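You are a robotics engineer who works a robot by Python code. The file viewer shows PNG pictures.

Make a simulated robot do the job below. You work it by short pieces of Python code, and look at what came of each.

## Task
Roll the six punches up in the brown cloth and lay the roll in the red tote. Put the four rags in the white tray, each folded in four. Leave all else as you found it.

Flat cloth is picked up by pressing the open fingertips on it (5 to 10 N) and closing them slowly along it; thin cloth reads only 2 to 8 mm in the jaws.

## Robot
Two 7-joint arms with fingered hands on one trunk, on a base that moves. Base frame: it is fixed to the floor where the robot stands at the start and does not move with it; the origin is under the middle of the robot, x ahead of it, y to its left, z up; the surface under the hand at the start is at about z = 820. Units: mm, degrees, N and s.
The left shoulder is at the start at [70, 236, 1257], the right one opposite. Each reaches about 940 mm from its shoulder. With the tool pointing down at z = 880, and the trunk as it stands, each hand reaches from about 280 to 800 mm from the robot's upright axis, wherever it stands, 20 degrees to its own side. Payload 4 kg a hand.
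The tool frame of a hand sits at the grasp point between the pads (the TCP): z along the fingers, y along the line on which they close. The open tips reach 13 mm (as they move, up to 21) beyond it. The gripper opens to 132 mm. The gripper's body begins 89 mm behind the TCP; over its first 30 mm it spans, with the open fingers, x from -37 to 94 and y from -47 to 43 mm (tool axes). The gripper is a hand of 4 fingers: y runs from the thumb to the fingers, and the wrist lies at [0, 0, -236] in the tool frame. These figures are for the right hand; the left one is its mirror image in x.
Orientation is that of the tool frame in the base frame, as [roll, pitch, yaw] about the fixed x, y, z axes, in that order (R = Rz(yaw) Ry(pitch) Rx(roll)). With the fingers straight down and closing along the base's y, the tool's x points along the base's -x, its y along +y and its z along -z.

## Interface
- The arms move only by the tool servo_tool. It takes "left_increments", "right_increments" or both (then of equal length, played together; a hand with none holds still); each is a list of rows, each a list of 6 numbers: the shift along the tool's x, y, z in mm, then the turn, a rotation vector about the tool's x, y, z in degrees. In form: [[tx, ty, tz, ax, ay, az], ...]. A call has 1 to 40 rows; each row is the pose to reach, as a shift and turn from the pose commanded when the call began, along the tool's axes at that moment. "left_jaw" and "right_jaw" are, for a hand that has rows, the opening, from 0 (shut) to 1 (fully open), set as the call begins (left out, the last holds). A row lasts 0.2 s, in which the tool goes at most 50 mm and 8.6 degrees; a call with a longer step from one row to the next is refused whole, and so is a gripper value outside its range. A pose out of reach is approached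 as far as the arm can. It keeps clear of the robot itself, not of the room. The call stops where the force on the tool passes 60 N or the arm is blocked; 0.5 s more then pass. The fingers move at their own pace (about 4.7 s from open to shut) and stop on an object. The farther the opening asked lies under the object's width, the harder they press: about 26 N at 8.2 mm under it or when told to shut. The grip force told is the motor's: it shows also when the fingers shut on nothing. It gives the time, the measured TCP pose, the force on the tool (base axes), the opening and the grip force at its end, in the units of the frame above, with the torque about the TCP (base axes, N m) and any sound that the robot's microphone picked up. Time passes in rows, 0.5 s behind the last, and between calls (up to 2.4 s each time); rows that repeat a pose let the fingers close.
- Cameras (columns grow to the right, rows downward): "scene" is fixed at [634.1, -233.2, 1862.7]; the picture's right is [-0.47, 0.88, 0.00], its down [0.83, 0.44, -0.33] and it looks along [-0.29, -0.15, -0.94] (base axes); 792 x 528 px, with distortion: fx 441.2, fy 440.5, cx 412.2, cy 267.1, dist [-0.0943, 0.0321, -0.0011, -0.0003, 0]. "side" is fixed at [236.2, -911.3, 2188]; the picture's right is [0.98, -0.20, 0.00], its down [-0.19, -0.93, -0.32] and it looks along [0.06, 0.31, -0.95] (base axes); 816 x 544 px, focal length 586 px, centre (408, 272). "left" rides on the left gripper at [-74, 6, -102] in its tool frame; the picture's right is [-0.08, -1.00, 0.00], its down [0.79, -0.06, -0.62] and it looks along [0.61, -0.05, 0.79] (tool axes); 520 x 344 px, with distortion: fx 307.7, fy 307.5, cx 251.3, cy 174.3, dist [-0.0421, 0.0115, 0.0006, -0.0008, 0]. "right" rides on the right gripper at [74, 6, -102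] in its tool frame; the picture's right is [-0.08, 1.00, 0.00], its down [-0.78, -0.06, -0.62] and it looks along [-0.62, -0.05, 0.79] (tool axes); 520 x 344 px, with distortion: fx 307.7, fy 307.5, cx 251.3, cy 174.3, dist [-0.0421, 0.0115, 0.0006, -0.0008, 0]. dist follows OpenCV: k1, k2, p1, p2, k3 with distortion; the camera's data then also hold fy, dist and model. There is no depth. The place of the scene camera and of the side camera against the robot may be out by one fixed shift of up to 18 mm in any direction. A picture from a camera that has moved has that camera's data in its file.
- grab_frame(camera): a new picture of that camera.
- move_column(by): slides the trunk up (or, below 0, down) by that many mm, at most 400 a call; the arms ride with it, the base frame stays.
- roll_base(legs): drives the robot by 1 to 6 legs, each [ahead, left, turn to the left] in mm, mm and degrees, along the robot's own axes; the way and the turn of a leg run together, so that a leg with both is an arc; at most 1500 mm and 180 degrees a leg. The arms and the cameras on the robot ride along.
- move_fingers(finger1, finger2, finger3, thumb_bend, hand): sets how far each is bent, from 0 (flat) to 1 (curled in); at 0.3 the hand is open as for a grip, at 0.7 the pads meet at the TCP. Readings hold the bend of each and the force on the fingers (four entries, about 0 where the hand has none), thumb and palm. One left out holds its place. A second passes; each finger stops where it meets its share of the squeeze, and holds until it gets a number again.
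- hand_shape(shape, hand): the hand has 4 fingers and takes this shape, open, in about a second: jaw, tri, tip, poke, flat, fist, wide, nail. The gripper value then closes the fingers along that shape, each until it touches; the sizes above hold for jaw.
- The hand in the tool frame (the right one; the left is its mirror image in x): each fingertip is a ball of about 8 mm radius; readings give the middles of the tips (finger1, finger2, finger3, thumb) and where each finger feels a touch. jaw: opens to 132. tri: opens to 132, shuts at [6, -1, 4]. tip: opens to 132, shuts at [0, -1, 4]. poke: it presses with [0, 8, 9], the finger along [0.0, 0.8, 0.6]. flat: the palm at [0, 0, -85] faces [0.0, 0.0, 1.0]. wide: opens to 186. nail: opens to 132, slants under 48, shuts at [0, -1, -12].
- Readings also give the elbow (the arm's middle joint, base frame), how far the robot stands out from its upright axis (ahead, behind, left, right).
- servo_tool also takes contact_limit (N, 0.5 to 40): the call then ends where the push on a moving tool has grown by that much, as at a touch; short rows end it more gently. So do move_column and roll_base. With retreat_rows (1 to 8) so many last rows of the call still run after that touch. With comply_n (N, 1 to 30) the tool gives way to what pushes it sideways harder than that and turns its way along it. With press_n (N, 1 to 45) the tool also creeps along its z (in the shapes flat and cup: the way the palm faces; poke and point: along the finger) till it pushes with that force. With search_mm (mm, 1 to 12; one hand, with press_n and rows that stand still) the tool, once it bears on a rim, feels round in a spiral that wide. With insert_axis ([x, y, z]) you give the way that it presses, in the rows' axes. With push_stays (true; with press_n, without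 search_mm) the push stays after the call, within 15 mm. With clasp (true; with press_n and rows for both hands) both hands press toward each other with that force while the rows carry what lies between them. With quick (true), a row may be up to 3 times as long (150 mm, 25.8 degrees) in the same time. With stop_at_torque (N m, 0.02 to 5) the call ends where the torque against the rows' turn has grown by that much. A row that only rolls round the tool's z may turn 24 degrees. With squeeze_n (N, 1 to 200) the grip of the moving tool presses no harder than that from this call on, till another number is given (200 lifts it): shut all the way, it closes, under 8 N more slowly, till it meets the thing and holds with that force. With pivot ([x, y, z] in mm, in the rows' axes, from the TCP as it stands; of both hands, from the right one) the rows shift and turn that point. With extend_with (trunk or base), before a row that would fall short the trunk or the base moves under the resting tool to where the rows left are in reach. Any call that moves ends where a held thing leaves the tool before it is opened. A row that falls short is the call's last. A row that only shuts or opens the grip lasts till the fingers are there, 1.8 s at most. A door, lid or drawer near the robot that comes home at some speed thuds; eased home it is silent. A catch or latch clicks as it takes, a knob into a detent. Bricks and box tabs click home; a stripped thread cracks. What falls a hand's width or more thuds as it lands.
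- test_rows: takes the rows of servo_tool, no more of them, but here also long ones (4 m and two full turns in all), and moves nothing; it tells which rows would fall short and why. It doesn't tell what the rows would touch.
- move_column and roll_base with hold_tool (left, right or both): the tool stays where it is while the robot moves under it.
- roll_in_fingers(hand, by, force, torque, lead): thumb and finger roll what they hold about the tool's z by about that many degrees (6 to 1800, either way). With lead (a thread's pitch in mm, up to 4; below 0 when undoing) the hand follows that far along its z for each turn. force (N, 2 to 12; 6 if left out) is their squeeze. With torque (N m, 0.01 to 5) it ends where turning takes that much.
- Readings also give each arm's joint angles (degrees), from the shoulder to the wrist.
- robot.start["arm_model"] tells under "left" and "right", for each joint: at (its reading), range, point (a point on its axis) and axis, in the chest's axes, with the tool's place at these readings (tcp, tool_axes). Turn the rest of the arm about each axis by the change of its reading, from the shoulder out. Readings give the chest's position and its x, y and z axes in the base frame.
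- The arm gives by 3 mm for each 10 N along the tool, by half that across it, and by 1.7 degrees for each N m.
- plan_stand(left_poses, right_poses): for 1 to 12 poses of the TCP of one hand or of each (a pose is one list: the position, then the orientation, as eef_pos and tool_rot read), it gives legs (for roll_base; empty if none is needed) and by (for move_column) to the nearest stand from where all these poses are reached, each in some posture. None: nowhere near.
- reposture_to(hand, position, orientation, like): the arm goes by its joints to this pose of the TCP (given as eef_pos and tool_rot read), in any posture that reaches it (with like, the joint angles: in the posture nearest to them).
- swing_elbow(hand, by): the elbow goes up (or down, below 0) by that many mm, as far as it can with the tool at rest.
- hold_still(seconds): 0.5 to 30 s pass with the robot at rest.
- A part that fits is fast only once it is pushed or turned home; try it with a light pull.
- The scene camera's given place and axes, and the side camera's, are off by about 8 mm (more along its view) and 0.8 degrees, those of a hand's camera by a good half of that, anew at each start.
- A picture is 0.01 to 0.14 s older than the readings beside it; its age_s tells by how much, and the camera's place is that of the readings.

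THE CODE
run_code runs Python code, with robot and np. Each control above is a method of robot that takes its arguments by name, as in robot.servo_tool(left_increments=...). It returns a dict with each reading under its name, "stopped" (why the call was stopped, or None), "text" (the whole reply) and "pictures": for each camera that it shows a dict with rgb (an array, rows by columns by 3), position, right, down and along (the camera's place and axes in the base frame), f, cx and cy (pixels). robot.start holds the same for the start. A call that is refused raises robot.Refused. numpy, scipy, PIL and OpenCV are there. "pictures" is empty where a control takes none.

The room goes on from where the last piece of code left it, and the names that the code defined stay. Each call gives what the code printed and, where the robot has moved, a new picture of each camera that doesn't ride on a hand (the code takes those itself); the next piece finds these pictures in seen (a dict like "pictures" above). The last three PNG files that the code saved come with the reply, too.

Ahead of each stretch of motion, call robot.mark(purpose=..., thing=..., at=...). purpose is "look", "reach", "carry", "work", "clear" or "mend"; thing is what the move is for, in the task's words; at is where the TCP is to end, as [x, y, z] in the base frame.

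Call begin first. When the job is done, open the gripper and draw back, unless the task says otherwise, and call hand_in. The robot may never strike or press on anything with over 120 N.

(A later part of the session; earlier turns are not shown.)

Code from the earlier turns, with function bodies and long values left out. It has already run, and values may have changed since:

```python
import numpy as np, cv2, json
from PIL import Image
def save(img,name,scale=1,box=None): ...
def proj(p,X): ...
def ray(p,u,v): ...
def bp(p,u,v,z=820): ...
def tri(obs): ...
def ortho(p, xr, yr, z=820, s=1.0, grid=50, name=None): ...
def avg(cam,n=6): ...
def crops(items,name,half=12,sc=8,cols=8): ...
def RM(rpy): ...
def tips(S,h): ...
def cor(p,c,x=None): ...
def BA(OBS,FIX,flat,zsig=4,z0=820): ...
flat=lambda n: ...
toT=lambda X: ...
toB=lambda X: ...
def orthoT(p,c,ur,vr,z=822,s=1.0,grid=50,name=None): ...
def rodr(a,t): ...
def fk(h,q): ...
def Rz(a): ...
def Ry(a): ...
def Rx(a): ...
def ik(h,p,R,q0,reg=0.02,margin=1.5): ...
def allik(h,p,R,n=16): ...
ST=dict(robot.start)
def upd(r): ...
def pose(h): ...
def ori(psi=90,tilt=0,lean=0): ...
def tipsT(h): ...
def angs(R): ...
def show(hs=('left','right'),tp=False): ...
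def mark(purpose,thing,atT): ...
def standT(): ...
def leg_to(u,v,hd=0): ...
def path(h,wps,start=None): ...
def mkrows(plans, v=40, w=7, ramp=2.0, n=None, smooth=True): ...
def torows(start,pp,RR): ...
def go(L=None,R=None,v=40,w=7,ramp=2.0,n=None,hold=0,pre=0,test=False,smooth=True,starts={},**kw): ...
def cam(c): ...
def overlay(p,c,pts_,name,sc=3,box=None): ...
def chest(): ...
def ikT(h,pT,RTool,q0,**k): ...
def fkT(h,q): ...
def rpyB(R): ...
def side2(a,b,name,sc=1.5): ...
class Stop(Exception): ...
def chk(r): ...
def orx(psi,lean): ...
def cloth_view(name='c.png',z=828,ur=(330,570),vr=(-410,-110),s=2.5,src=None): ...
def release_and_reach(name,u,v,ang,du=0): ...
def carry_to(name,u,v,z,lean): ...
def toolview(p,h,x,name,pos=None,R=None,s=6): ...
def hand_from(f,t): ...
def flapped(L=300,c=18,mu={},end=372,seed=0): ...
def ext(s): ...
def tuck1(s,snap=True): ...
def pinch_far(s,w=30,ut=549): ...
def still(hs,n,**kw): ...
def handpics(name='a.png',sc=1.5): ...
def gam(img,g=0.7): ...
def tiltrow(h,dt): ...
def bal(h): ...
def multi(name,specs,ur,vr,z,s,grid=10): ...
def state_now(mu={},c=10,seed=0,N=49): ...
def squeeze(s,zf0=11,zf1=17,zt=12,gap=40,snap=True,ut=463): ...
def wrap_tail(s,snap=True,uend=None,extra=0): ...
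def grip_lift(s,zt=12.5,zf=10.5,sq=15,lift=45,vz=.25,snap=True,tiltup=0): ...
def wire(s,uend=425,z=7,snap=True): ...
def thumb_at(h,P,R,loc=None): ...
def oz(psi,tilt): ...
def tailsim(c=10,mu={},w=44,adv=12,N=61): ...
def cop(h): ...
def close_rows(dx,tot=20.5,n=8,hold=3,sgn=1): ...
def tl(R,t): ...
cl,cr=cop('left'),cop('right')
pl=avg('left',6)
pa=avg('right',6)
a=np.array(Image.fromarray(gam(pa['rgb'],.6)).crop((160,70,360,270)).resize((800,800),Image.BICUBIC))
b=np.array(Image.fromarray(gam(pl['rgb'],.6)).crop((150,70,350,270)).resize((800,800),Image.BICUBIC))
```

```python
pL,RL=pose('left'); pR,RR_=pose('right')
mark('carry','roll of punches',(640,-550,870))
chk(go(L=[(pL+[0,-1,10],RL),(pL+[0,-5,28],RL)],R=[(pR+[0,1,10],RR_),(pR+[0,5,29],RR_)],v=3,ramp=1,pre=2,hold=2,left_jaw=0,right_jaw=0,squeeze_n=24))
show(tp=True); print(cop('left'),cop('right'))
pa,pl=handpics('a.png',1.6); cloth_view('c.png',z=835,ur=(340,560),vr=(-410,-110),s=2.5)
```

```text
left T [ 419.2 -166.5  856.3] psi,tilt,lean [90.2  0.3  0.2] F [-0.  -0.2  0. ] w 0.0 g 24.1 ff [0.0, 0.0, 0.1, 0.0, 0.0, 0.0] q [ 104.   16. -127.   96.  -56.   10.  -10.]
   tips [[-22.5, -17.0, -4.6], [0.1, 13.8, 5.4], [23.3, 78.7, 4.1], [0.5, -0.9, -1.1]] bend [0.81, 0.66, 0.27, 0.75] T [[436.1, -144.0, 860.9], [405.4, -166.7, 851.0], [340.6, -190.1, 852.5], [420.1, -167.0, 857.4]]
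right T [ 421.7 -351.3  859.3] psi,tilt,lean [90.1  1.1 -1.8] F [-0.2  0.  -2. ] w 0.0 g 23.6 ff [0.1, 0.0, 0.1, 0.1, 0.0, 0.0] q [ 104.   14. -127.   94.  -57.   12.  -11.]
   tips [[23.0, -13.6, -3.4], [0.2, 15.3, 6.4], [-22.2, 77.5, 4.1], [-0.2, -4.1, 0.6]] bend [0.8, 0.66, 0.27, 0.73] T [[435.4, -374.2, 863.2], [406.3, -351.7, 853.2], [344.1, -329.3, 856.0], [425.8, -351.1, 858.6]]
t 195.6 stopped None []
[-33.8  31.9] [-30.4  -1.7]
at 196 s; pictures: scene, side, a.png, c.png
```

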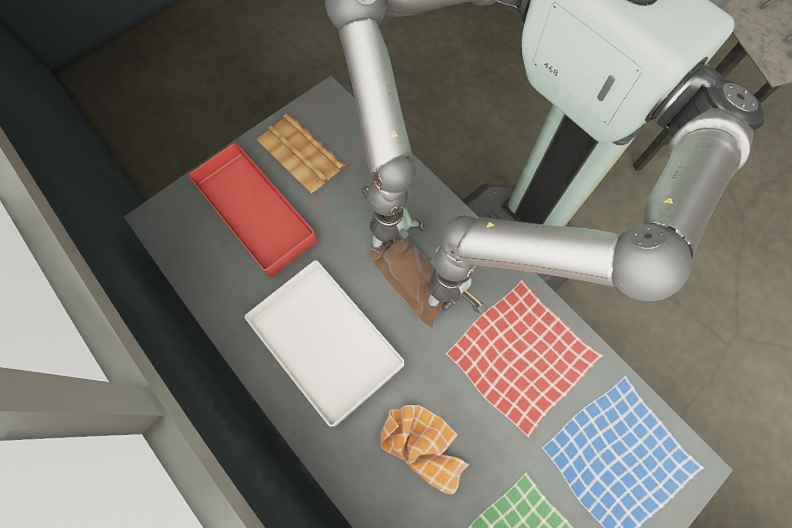

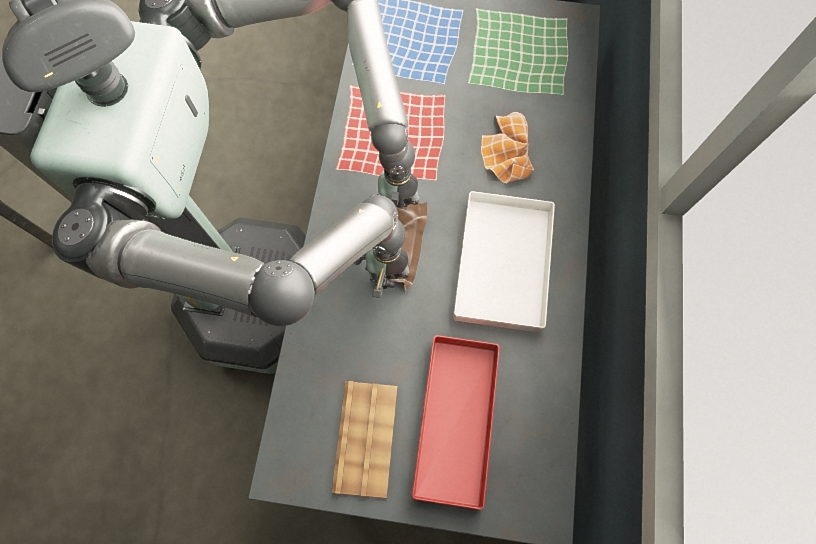

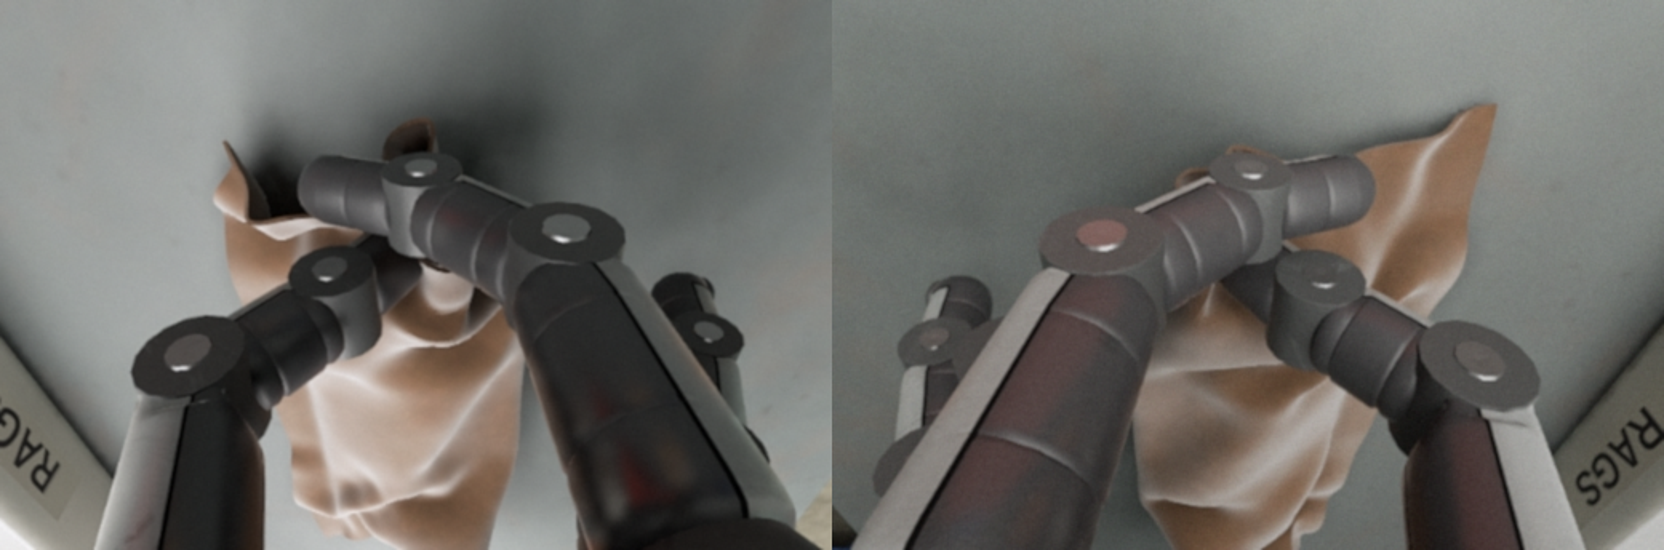

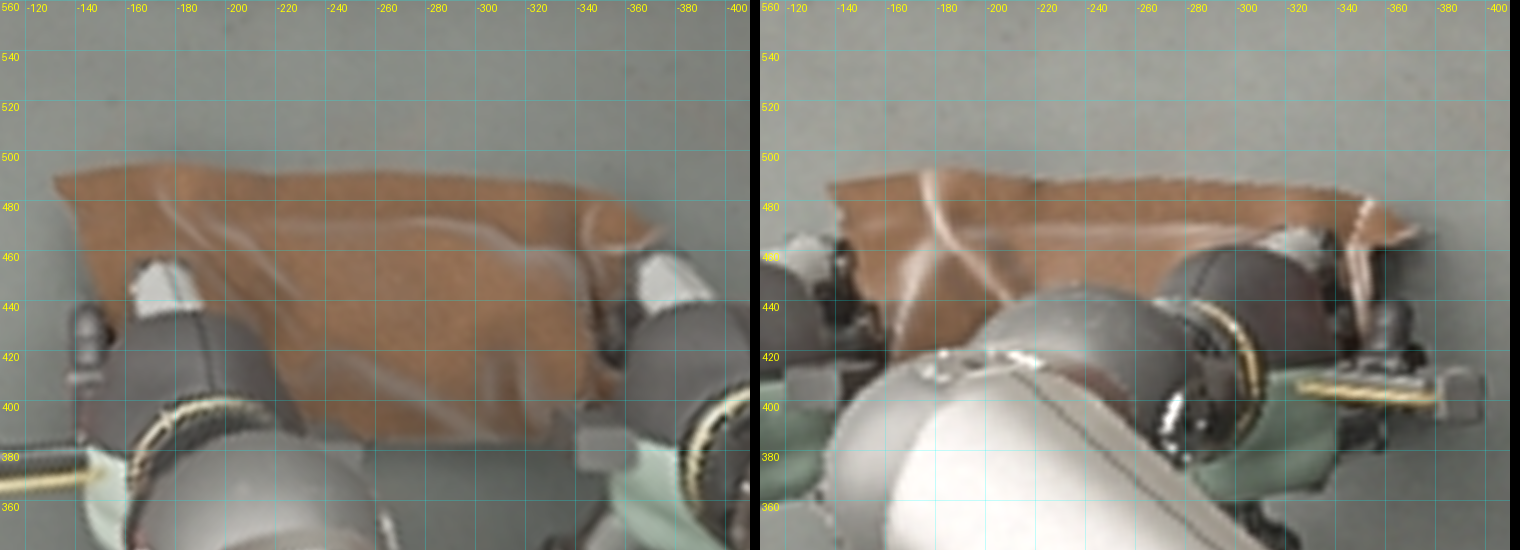

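```python
pL,RL=pose('left'); pR,RR_=pose('right')
chk(go(L=[(pL+[0,3,18],RL)],R=[(pR+[0,-2,8],RR_)],v=3,ramp=1,hold=2))
show(tp=True); print(toT(ST['left_mean force']).round(2),toT(ST['right_mean force']).round(2))
pa,pl=handpics('a.png',1.6); cloth_view('c.png',z=835,ur=(340,560),vr=(-410,-110),s=2.5)
```

```text
left T [ 419.6 -163.6  874.5] psi,tilt,lean [90.2  0.3  0.2] F [ 0.  -0.7 -0.4] w 0.0 g 24.1 ff [0.0, 0.1, 0.0, 0.1, 0.1, 0.0] q [ 106.   17. -126.   98.  -57.   11.  -10.]
   tips [[-22.5, -17.0, -4.6], [0.1, 13.8, 5.4], [23.3, 78.7, 4.1], [0.5, -0.9, -1.1]] bend [0.81, 0.66, 0.27, 0.75] T [[436.6, -141.1, 879.1], [405.8, -163.8, 869.2], [341.0, -187.2, 870.7], [420.5, -164.1, 875.6]]
right T [ 421.7 -353.   867.5] psi,tilt,lean [90.   1.1 -1.8] F [-0.1  0.9 -3.4] w 0.0 g 23.7 ff [0.1, 0.1, 0.1, 0.1, 0.1, 0.1] q [ 105.   14. -127.   95.  -58.   12.  -11.]
   tips [[23.1, -14.3, -4.4], [0.2, 15.3, 6.4], [-22.2, 77.5, 4.1], [0.4, -3.0, 0.9]] bend [0.8, 0.65, 0.27, 0.74] T [[436.1, -376.0, 872.3], [406.3, -353.4, 861.4], [344.1, -330.9, 864.2], [424.7, -353.5, 866.6]]
t 197.7 stopped None []
[-0.16 -0.67 -0.76] [-0.06  1.07 -3.65]
at 198 s; pictures: scene, side, a.png, c.png
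```

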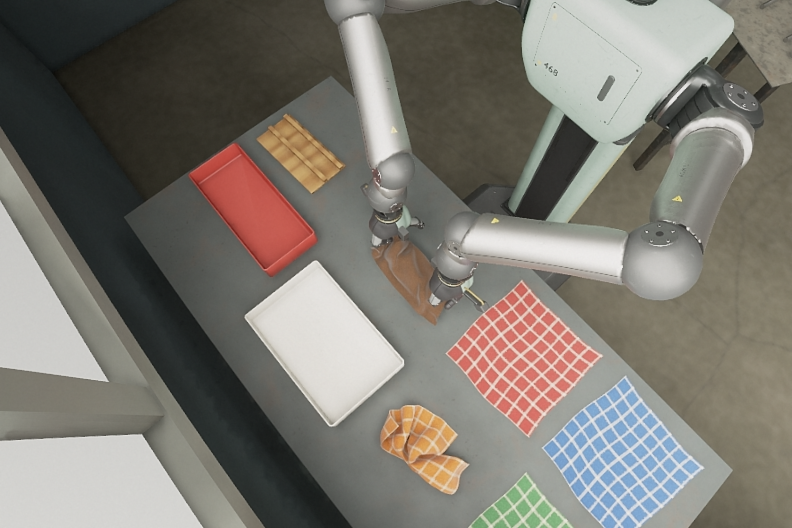

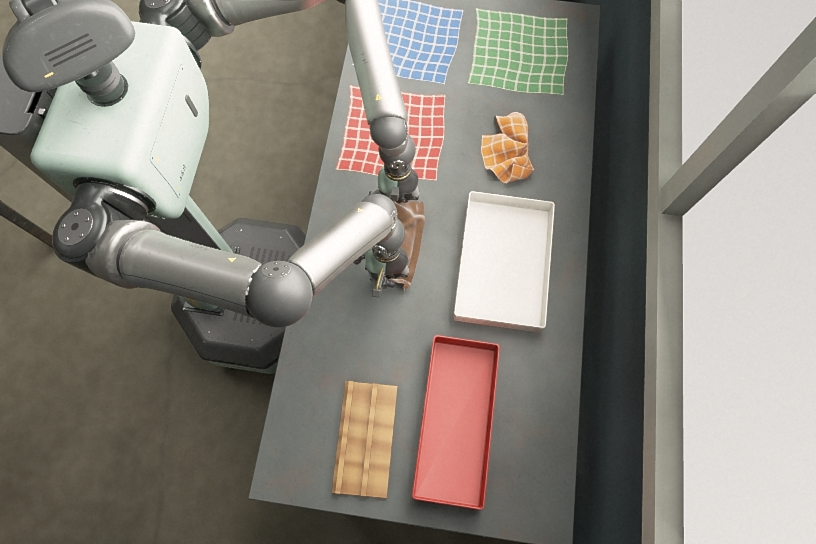

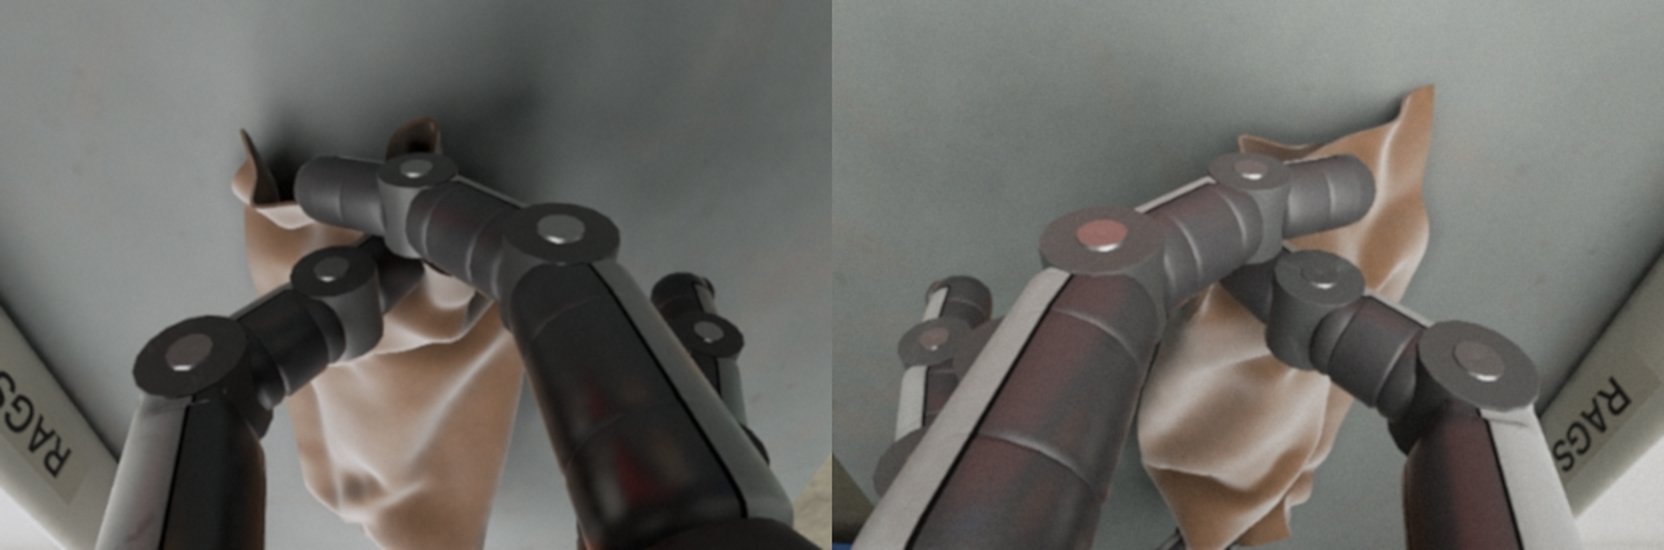

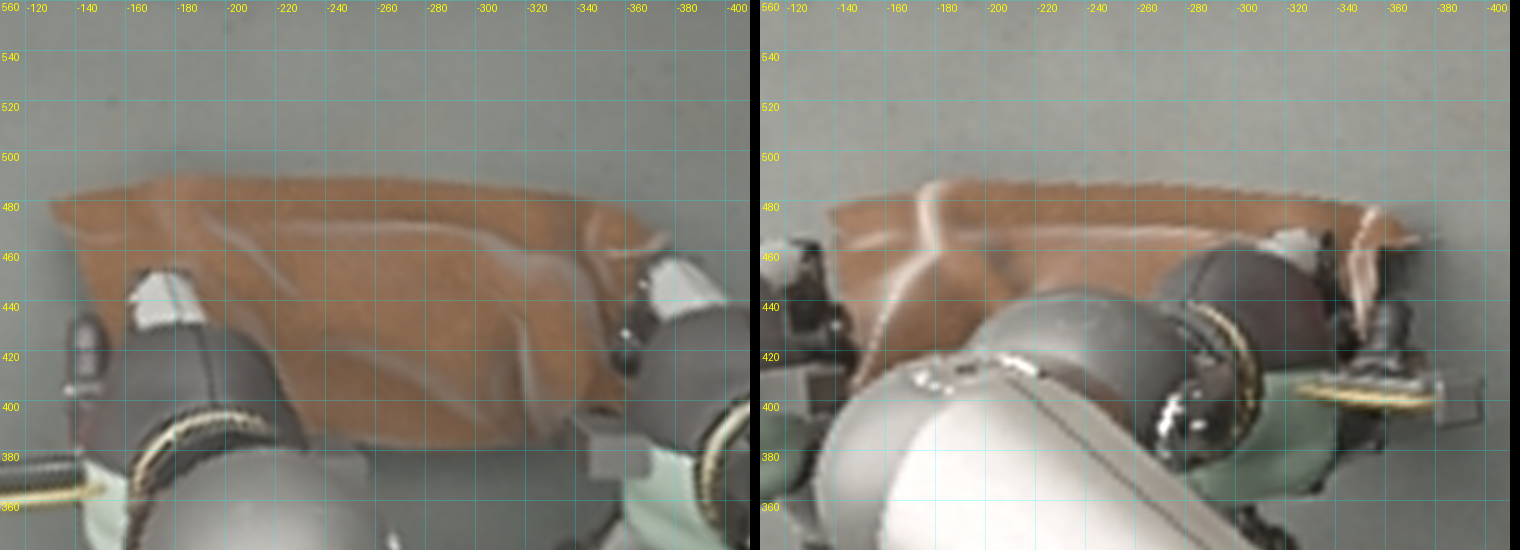

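```python
mark('mend','roll of punches',(420,-236,835))
r=chk(upd(robot.move_fingers(finger3=0.5,hand='right')))
show(tp=True)
```

```text
left T [ 419.4 -163.7  874.4] psi,tilt,lean [90.2  0.3  0.2] F [-0.1 -0.7 -0.5] w 0.0 g 24.1 ff [0.0, 0.0, 0.1, 0.0, 0.0, 0.1] q [ 106.   17. -126.   98.  -57.   11.  -10.]
   tips [[-22.5, -17.0, -4.6], [0.1, 13.8, 5.4], [23.3, 78.7, 4.1], [0.5, -0.9, -1.1]] bend [0.81, 0.66, 0.27, 0.75] T [[436.3, -141.2, 879.0], [405.5, -163.9, 869.1], [340.7, -187.3, 870.6], [420.3, -164.2, 875.5]]
right T [ 421.6 -353.   867.4] psi,tilt,lean [90.1  1.1 -1.8] F [ 0.1  1.  -3.4] w 11.2 g 0.1 ff [0.0, 0.0, 0.0, 0.1, 0.0, 0.0] q [ 105.   14. -127.   95.  -58.   12.  -11.]
   tips [[23.1, -14.3, -4.4], [0.2, 15.3, 6.4], [-23.3, 53.3, 7.3], [0.4, -3.0, 0.9]] bend [0.8, 0.65, 0.42, 0.74] T [[436.0, -375.9, 872.2], [406.2, -353.4, 861.3], [368.1, -330.0, 860.4], [424.6, -353.4, 866.5]]
t 199.1 stopped None []
at 199 s; pictures: scene, side
```

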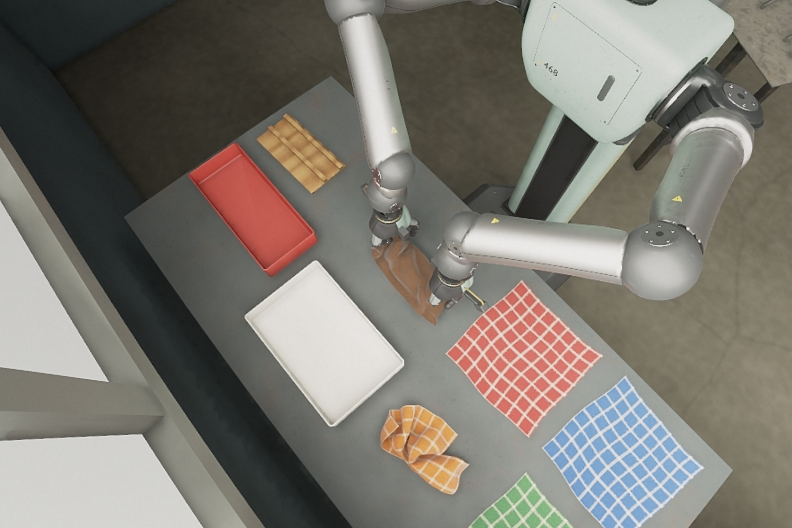

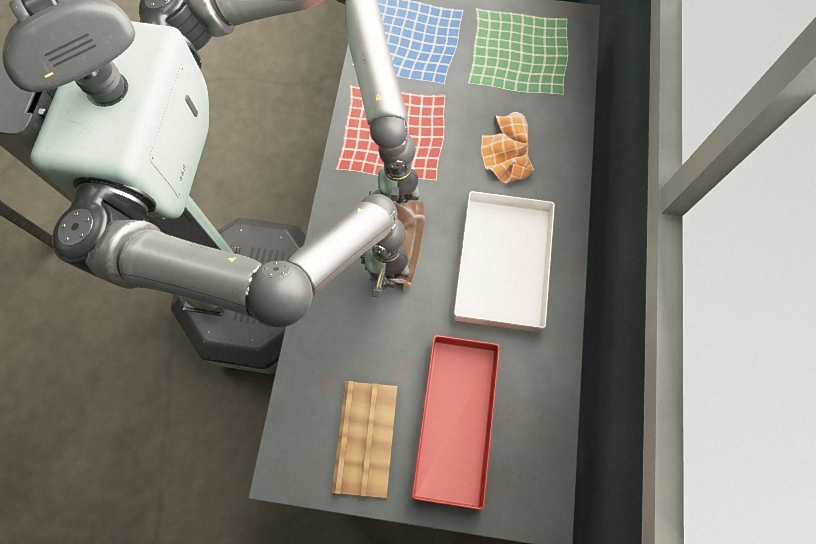

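```python
chk(upd(robot.hand_shape(shape='jaw',hand='left')))
show(tp=True)
pL,RL=pose('left'); pR,RR_=pose('right')
RRc=ori(90,0,18); RLc=ori(90,0,-3)
WL=[((420,-190,880),RLc),((420,-225,878),RLc)]; WR=[((421,-353,880),ori(90,0,10)),((421,-351,893),RRc)]
go(L=WL,R=WR,v=8,w=2.5,ramp=1,test=True)
pa,pl=handpics('a.png',1.6)
```

```text
left T [ 419.4 -163.6  874.6] psi,tilt,lean [90.2  0.3  0.2] F [ 0.2 -0.2  0.2] w 131.6 g 0.1 ff [0.1, 0.0, 0.0, 0.1, 0.1, 0.1] q [ 106.   17. -126.   98.  -57.   11.  -10.]
   tips [[-23.5, 68.8, 7.1], [0.3, 69.5, 7.5], [23.2, 74.2, 5.5], [-0.5, -67.9, 8.1]] bend [0.33, 0.32, 0.3, 0.32] T [[350.5, -140.3, 867.9], [349.9, -164.1, 867.5], [345.3, -187.0, 869.4], [487.3, -162.8, 866.1]]
right T [ 421.7 -352.9  867.5] psi,tilt,lean [90.1  1.1 -1.8] F [ 0.   0.8 -2.9] w 11.2 g 0.1 ff [0.0, 0.1, 0.0, 0.1, 0.1, 0.0] q [ 105.   14. -127.   95.  -58.   12.  -11.]
   tips [[23.1, -14.3, -4.4], [0.2, 15.3, 6.4], [-23.1, 40.3, 5.5], [0.4, -3.0, 0.9]] bend [0.8, 0.65, 0.5, 0.74] T [[436.1, -375.9, 872.3], [406.3, -353.3, 861.4], [381.2, -330.1, 862.1], [424.7, -353.4, 866.6]]
t 200.1 stopped None []
11 rows: every row is in reach
left fingertips at the last pose, as now bent (base frame): [[258.0, -308.0, 872.0], [249.0, -329.0, 872.0], [241.0, -351.0, 874.0], [388.0, -380.0, 874.0]]
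right fingertips at the last pose, as now bent (base frame): [[283.0, -500.0, 889.0], [263.0, -466.0, 887.0], [246.0, -437.0, 894.0], [280.0, -474.0, 893.0]]
at 201 s; pictures: scene, side, a.png
```

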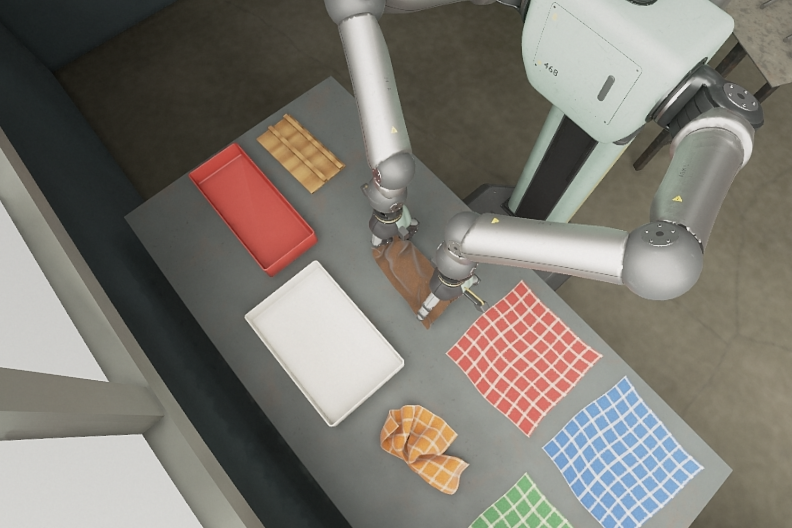

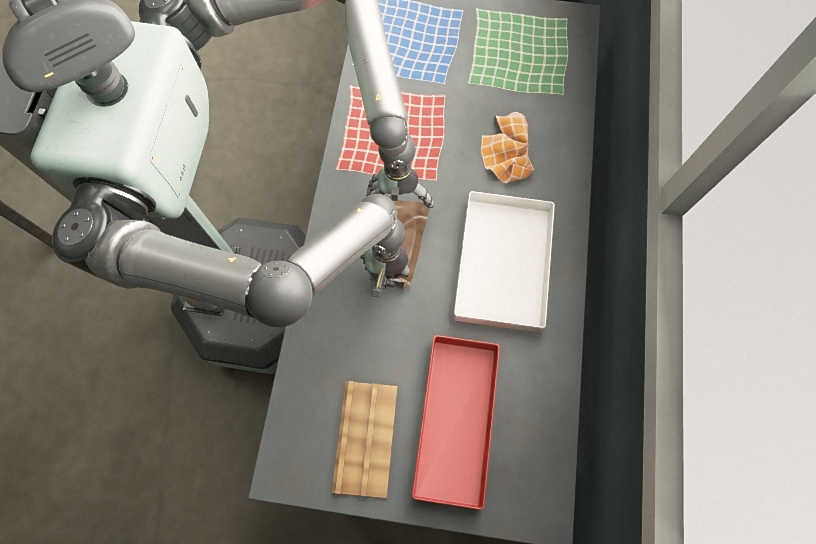

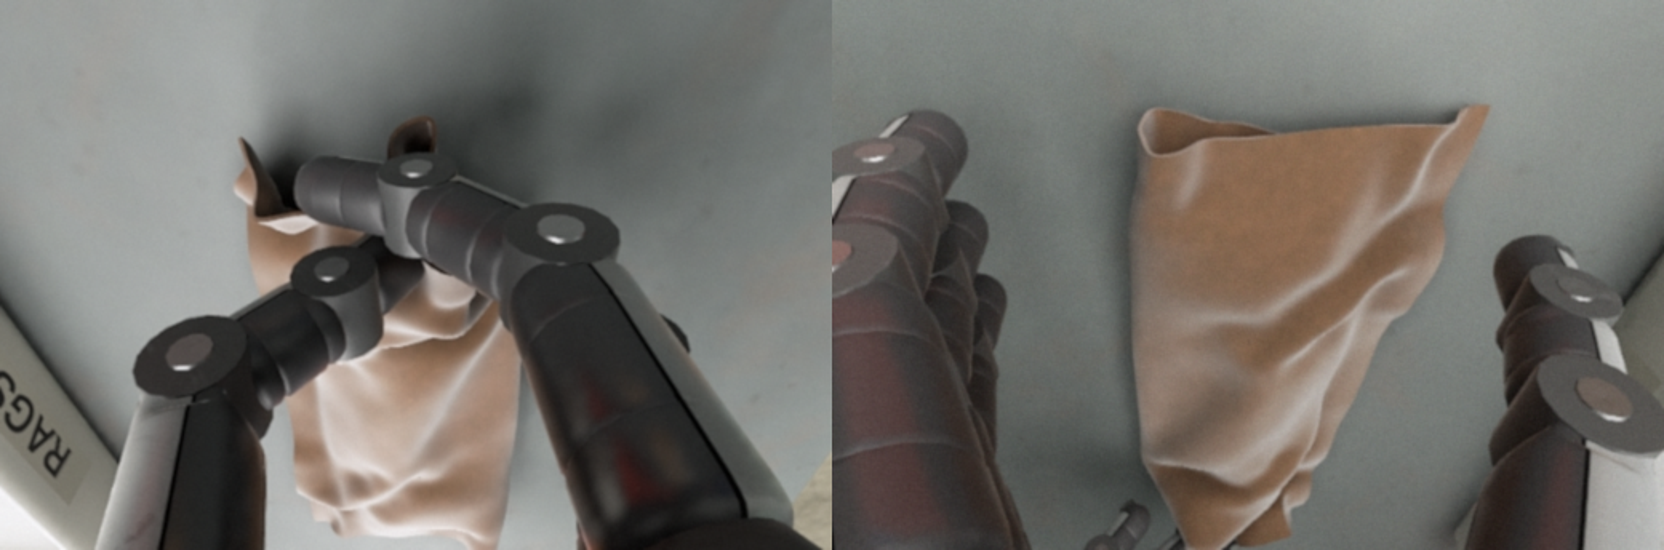

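```python
chk(go(R=WR,v=4,w=2.5,ramp=1,hold=2))
show(tp=True); print(toT(ST['right_mean force']).round(2))
pa,pl=handpics('a.png',1.6); cloth_view('c.png',z=835,ur=(340,560),vr=(-410,-110),s=2.5)
```

```text
left T [ 419.5 -163.9  874.6] psi,tilt,lean [90.2  0.3  0.2] F [ 0.2 -0.3  0.1] w 131.2 g 0.1 ff [0.0, 0.0, 0.0, 0.1, 0.1, 0.0] q [ 106.   17. -126.   98.  -57.   11.  -10.]
   tips [[-23.8, 74.0, 4.9], [0.1, 73.9, 5.3], [23.2, 74.2, 5.5], [0.2, -76.3, 2.7]] bend [0.3, 0.3, 0.3, 0.3] T [[345.4, -140.3, 870.2], [345.6, -164.2, 869.7], [345.4, -187.3, 869.4], [495.8, -163.8, 871.5]]
right T [ 420.7 -351.3  892.4] psi,tilt,lean [90.   0.1 18.2] F [ 0.4 -0.3 -2.9] w 11.6 g 0.1 ff [0.1, 0.0, 0.0, 0.0, 0.0, 0.1] q [ 104.   32. -123.  103.  -45.   12.  -19.]
   tips [[23.1, -14.3, -4.4], [0.3, 15.1, 6.5], [-23.1, 40.3, 5.5], [0.5, -2.3, -0.3]] bend [0.8, 0.65, 0.5, 0.75] T [[435.0, -374.6, 889.3], [405.5, -349.5, 886.2], [380.3, -327.6, 894.5], [423.0, -351.8, 892.5]]
t 203.4 stopped None []
[ 0.46 -0.09 -3.55]
at 204 s; pictures: scene, side, a.png, c.png
```

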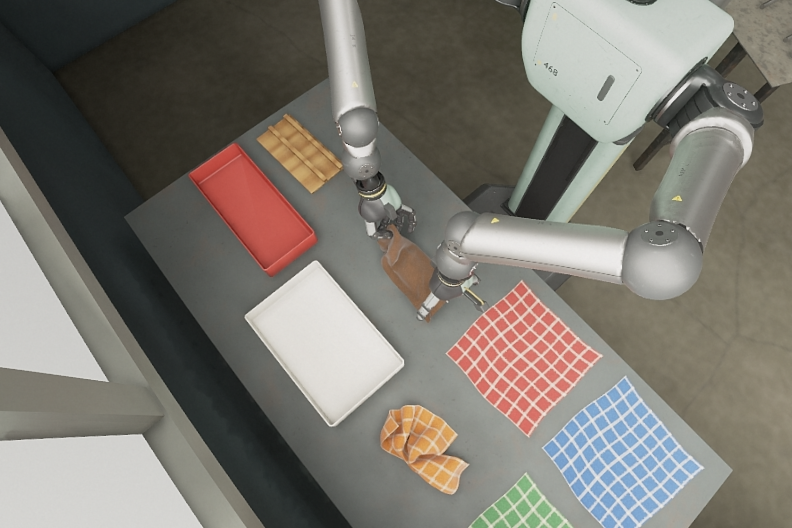

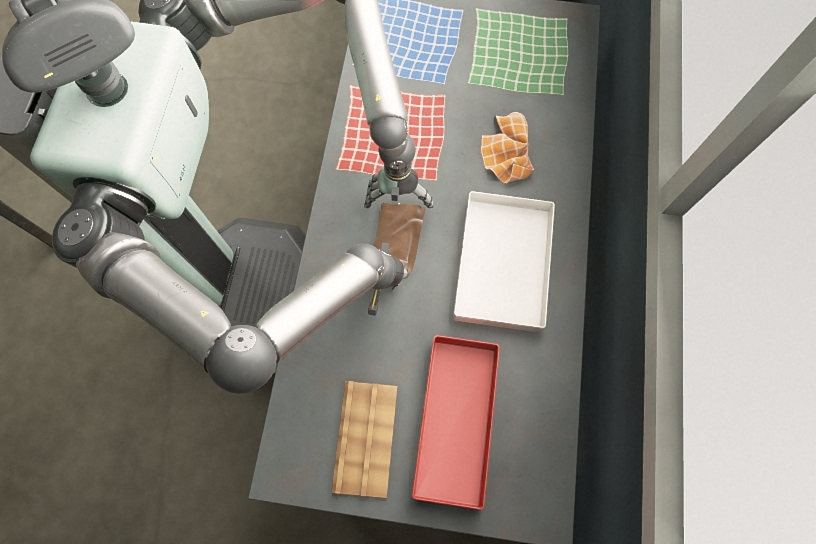

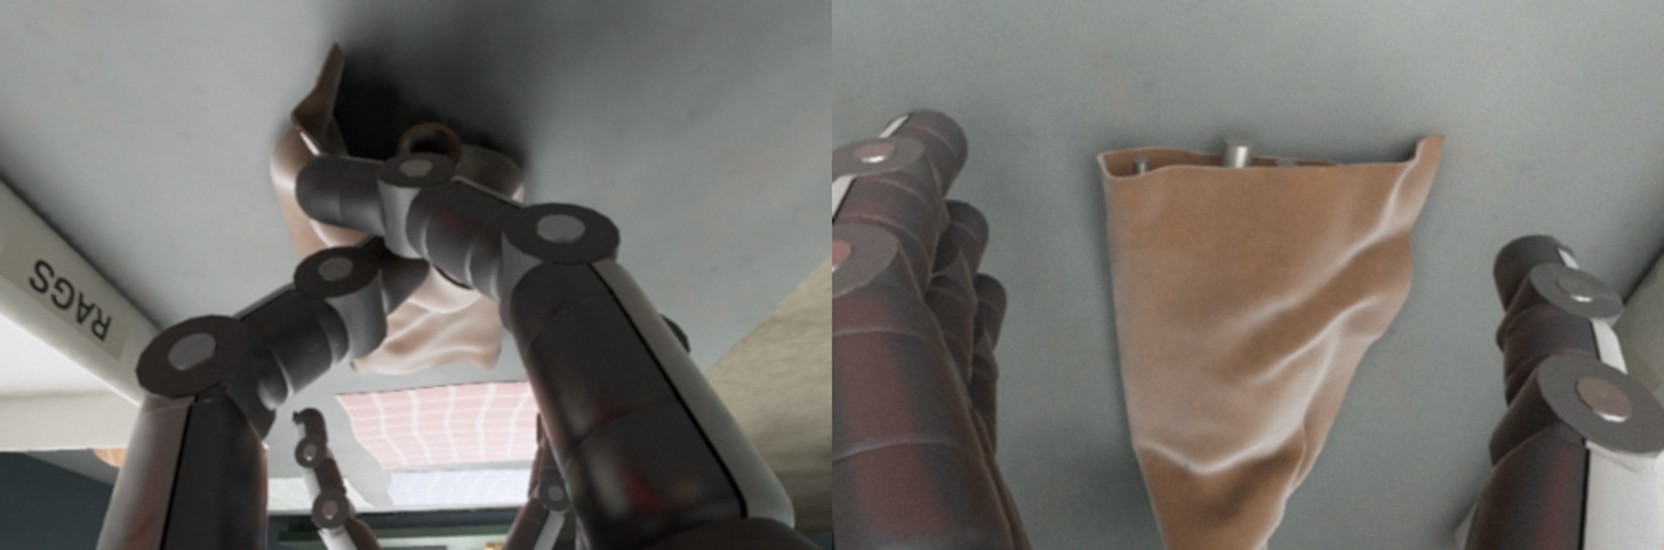

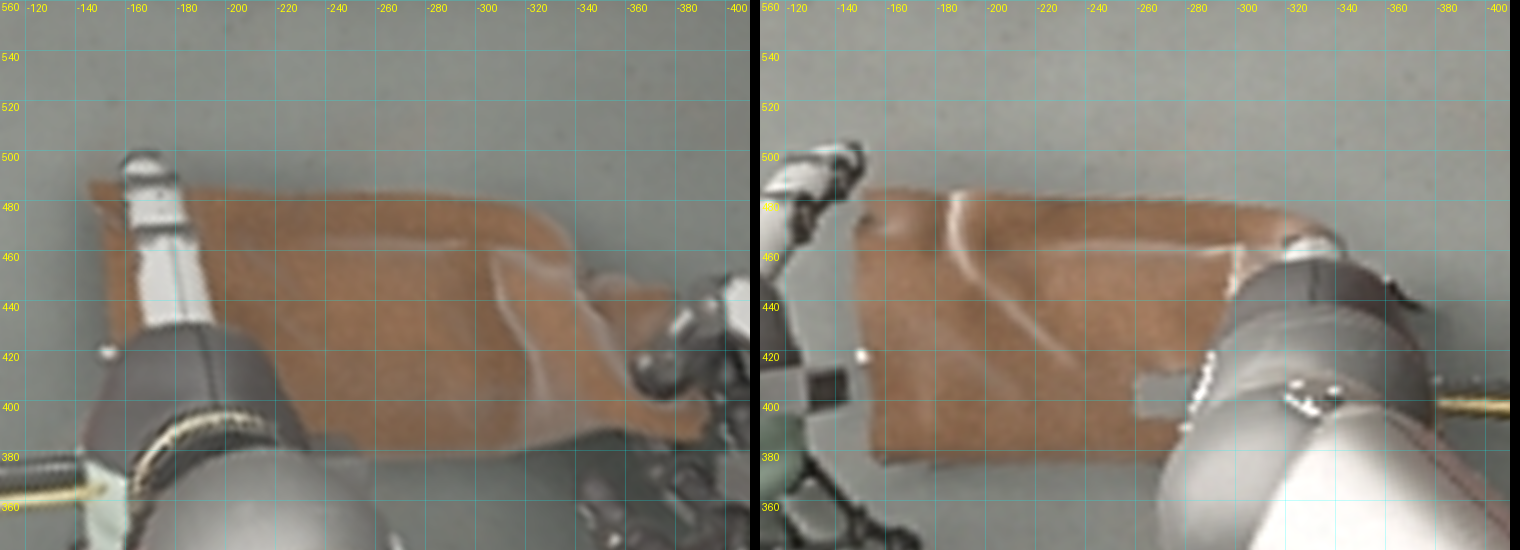

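```python
save(gam(avg('left',4)['rgb'],.8),'m.png',4,(140,60,400,200))
pL,RL=pose('left'); pR,RR_=pose('right')
RRc=ori(90,0,27); RLc=ori(90,0.5,-3)
WL=[((420,-215,872),RLc),((420,-254,858),RLc),((420,-256,835),RLc)]
WR=[(pR+[0,-5,0],ori(90,0,23)),(pR+[0,-10,0],RRc),(pR+[0,-10,0],RRc)]
go(L=WL,R=WR,v=[16,14,7],w=2.5,ramp=1,test=True)
```

```text
11 rows: every row is in reach
left fingertips at the last pose, as now bent (base frame): [[246.0, -336.0, 830.0], [238.0, -358.0, 831.0], [230.0, -380.0, 832.0], [379.0, -409.0, 831.0]]
right fingertips at the last pose, as now bent (base frame): [[280.0, -509.0, 886.0], [260.0, -474.0, 886.0], [243.0, -447.0, 898.0], [275.0, -483.0, 893.0]]
at 204 s; pictures: scene, side, m.png
```

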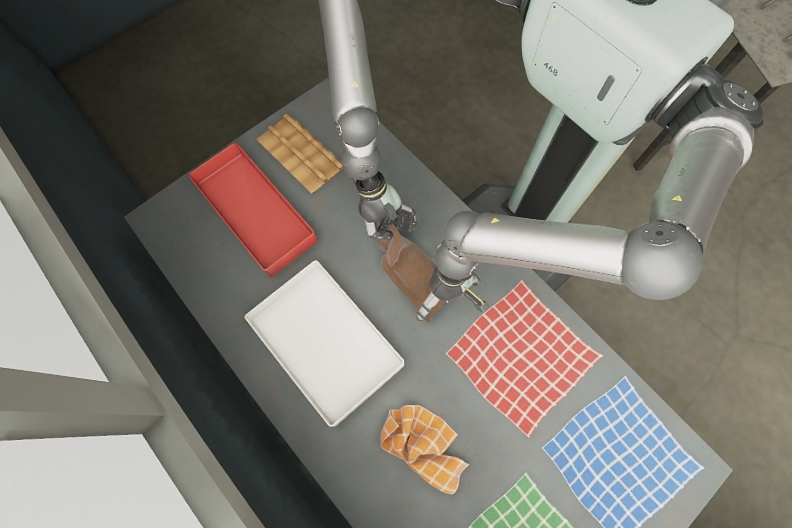

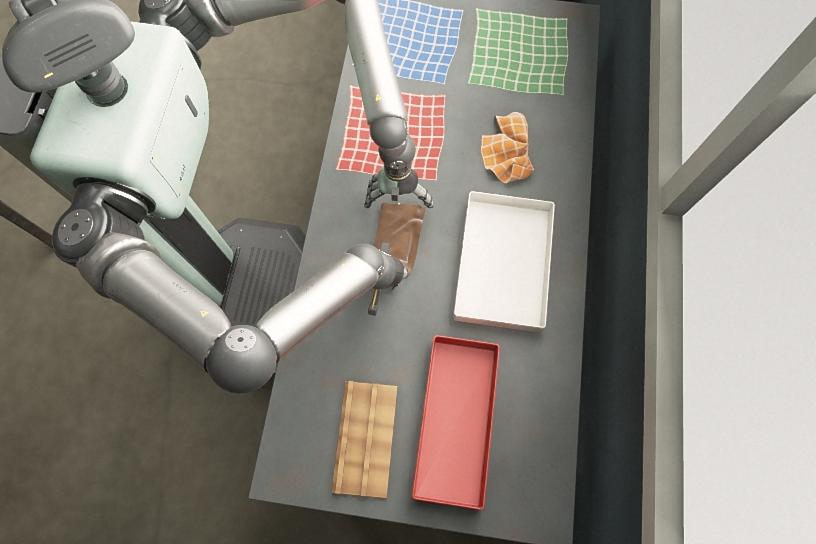

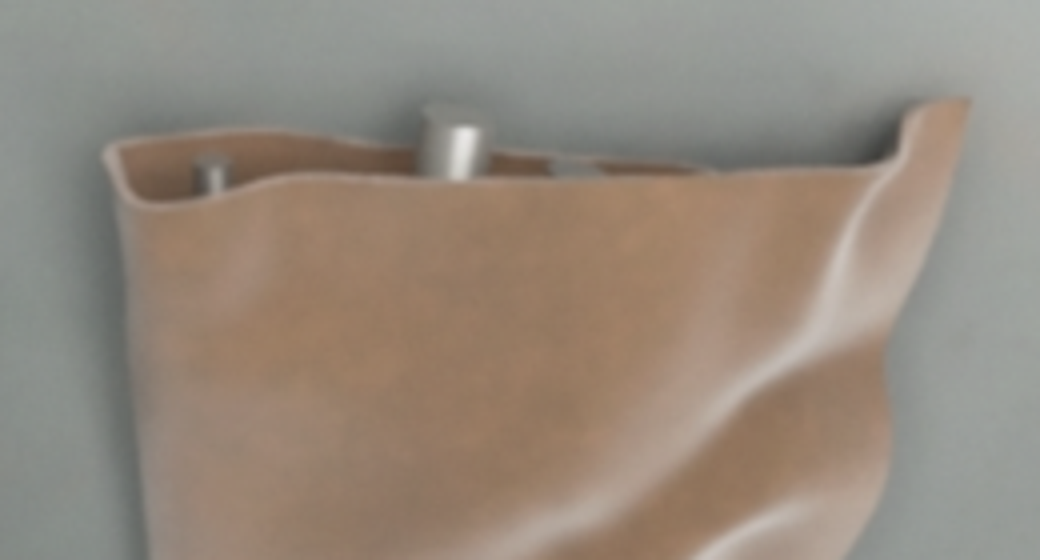

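```python
def tip_at(P,R,loc): return np.array(P,float)-R@np.array(loc,float)
pL,RL=pose('left'); pR,RR_=pose('right')
RLq=oz(0,-30); loc=[0,38,5.2]
print(RLq@np.array([0,-40,3])-RLq@np.array(loc))
WL=[((418,-150,885),oz(50,-10)),(tip_at((413,-126,850),RLq,loc),oz(8,-27)),(tip_at((413,-130,832),RLq,loc),RLq)]
WR=[((421,-362,872),ori(90,0,18)),((421,-370,852),ori(90,0,16)),((421,-372,847),ori(90,0,15))]
go(L=WL,R=WR,v=[12,12,7],w=7.5,ramp=1.5,test=True)
mark('mend','punches in the roll',tip_at((413,-190,830),RLq,loc))
chk(go(L=WL,R=WR,v=[12,12,7],w=7.5,ramp=1.5,left_jaw=0.46))
show(tp=True)
pa,pl=handpics('a.png',1.6); cloth_view('c.png',z=830,ur=(340,560),vr=(-410,-110),s=2.5)
multi('m.png',[(pl,'left')],(350,510),(-280,-100),828,5.0)
```

```text
[ -0.         -66.4499815   40.90525589]
16 rows: every row is in reach
left fingertips at the last pose, as now bent (base frame): [[377.0, -241.0, 814.0], [355.0, -233.0, 814.0], [333.0, -225.0, 814.0], [311.0, -354.0, 891.0]]
right fingertips at the last pose, as now bent (base frame): [[276.0, -520.0, 845.0], [257.0, -486.0, 841.0], [240.0, -456.0, 847.0], [272.0, -493.0, 847.0]]
left T [ 412.5 -160.3  855.4] psi,tilt,lean [ -0.4  -0.  -30.1] F [0.2 0.1 0.3] w 60.9 g 0.2 ff [0.1, 0.1, 0.1, 0.1, 0.0, 0.0] q [  97.   41. -126.  103.  -32.   13. -117.]
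   tips [[-23.0, 38.0, 5.6], [0.2, 38.8, 4.5], [23.9, 38.7, 5.9], [0.6, -40.2, 4.5]] bend [0.52, 0.51, 0.52, 0.51] T [[435.7, -130.3, 831.6], [412.5, -128.9, 832.0], [388.8, -129.6, 830.8], [411.6, -197.3, 871.7]]
right T [ 420.5 -371.7  847.9] psi,tilt,lean [89.7 -0.1 15.2] F [ 0.  -0.7  0. ] w 11.6 g 0.0 ff [0.0, 0.0, 0.1, 0.0, 0.1, 0.1] q [ 101.   31. -127.  100.  -44.    9.  -21.]
   tips [[23.1, -14.3, -4.4], [0.3, 15.1, 6.5], [-23.1, 40.3, 5.5], [0.5, -2.3, -0.3]] bend [0.8, 0.65, 0.5, 0.75] T [[434.7, -395.3, 846.1], [405.4, -370.3, 841.5], [380.3, -347.8, 848.6], [422.8, -372.3, 848.1]]
t 207.5 stopped None []
at 210 s; pictures: scene, side, a.png, c.png, m.png
```

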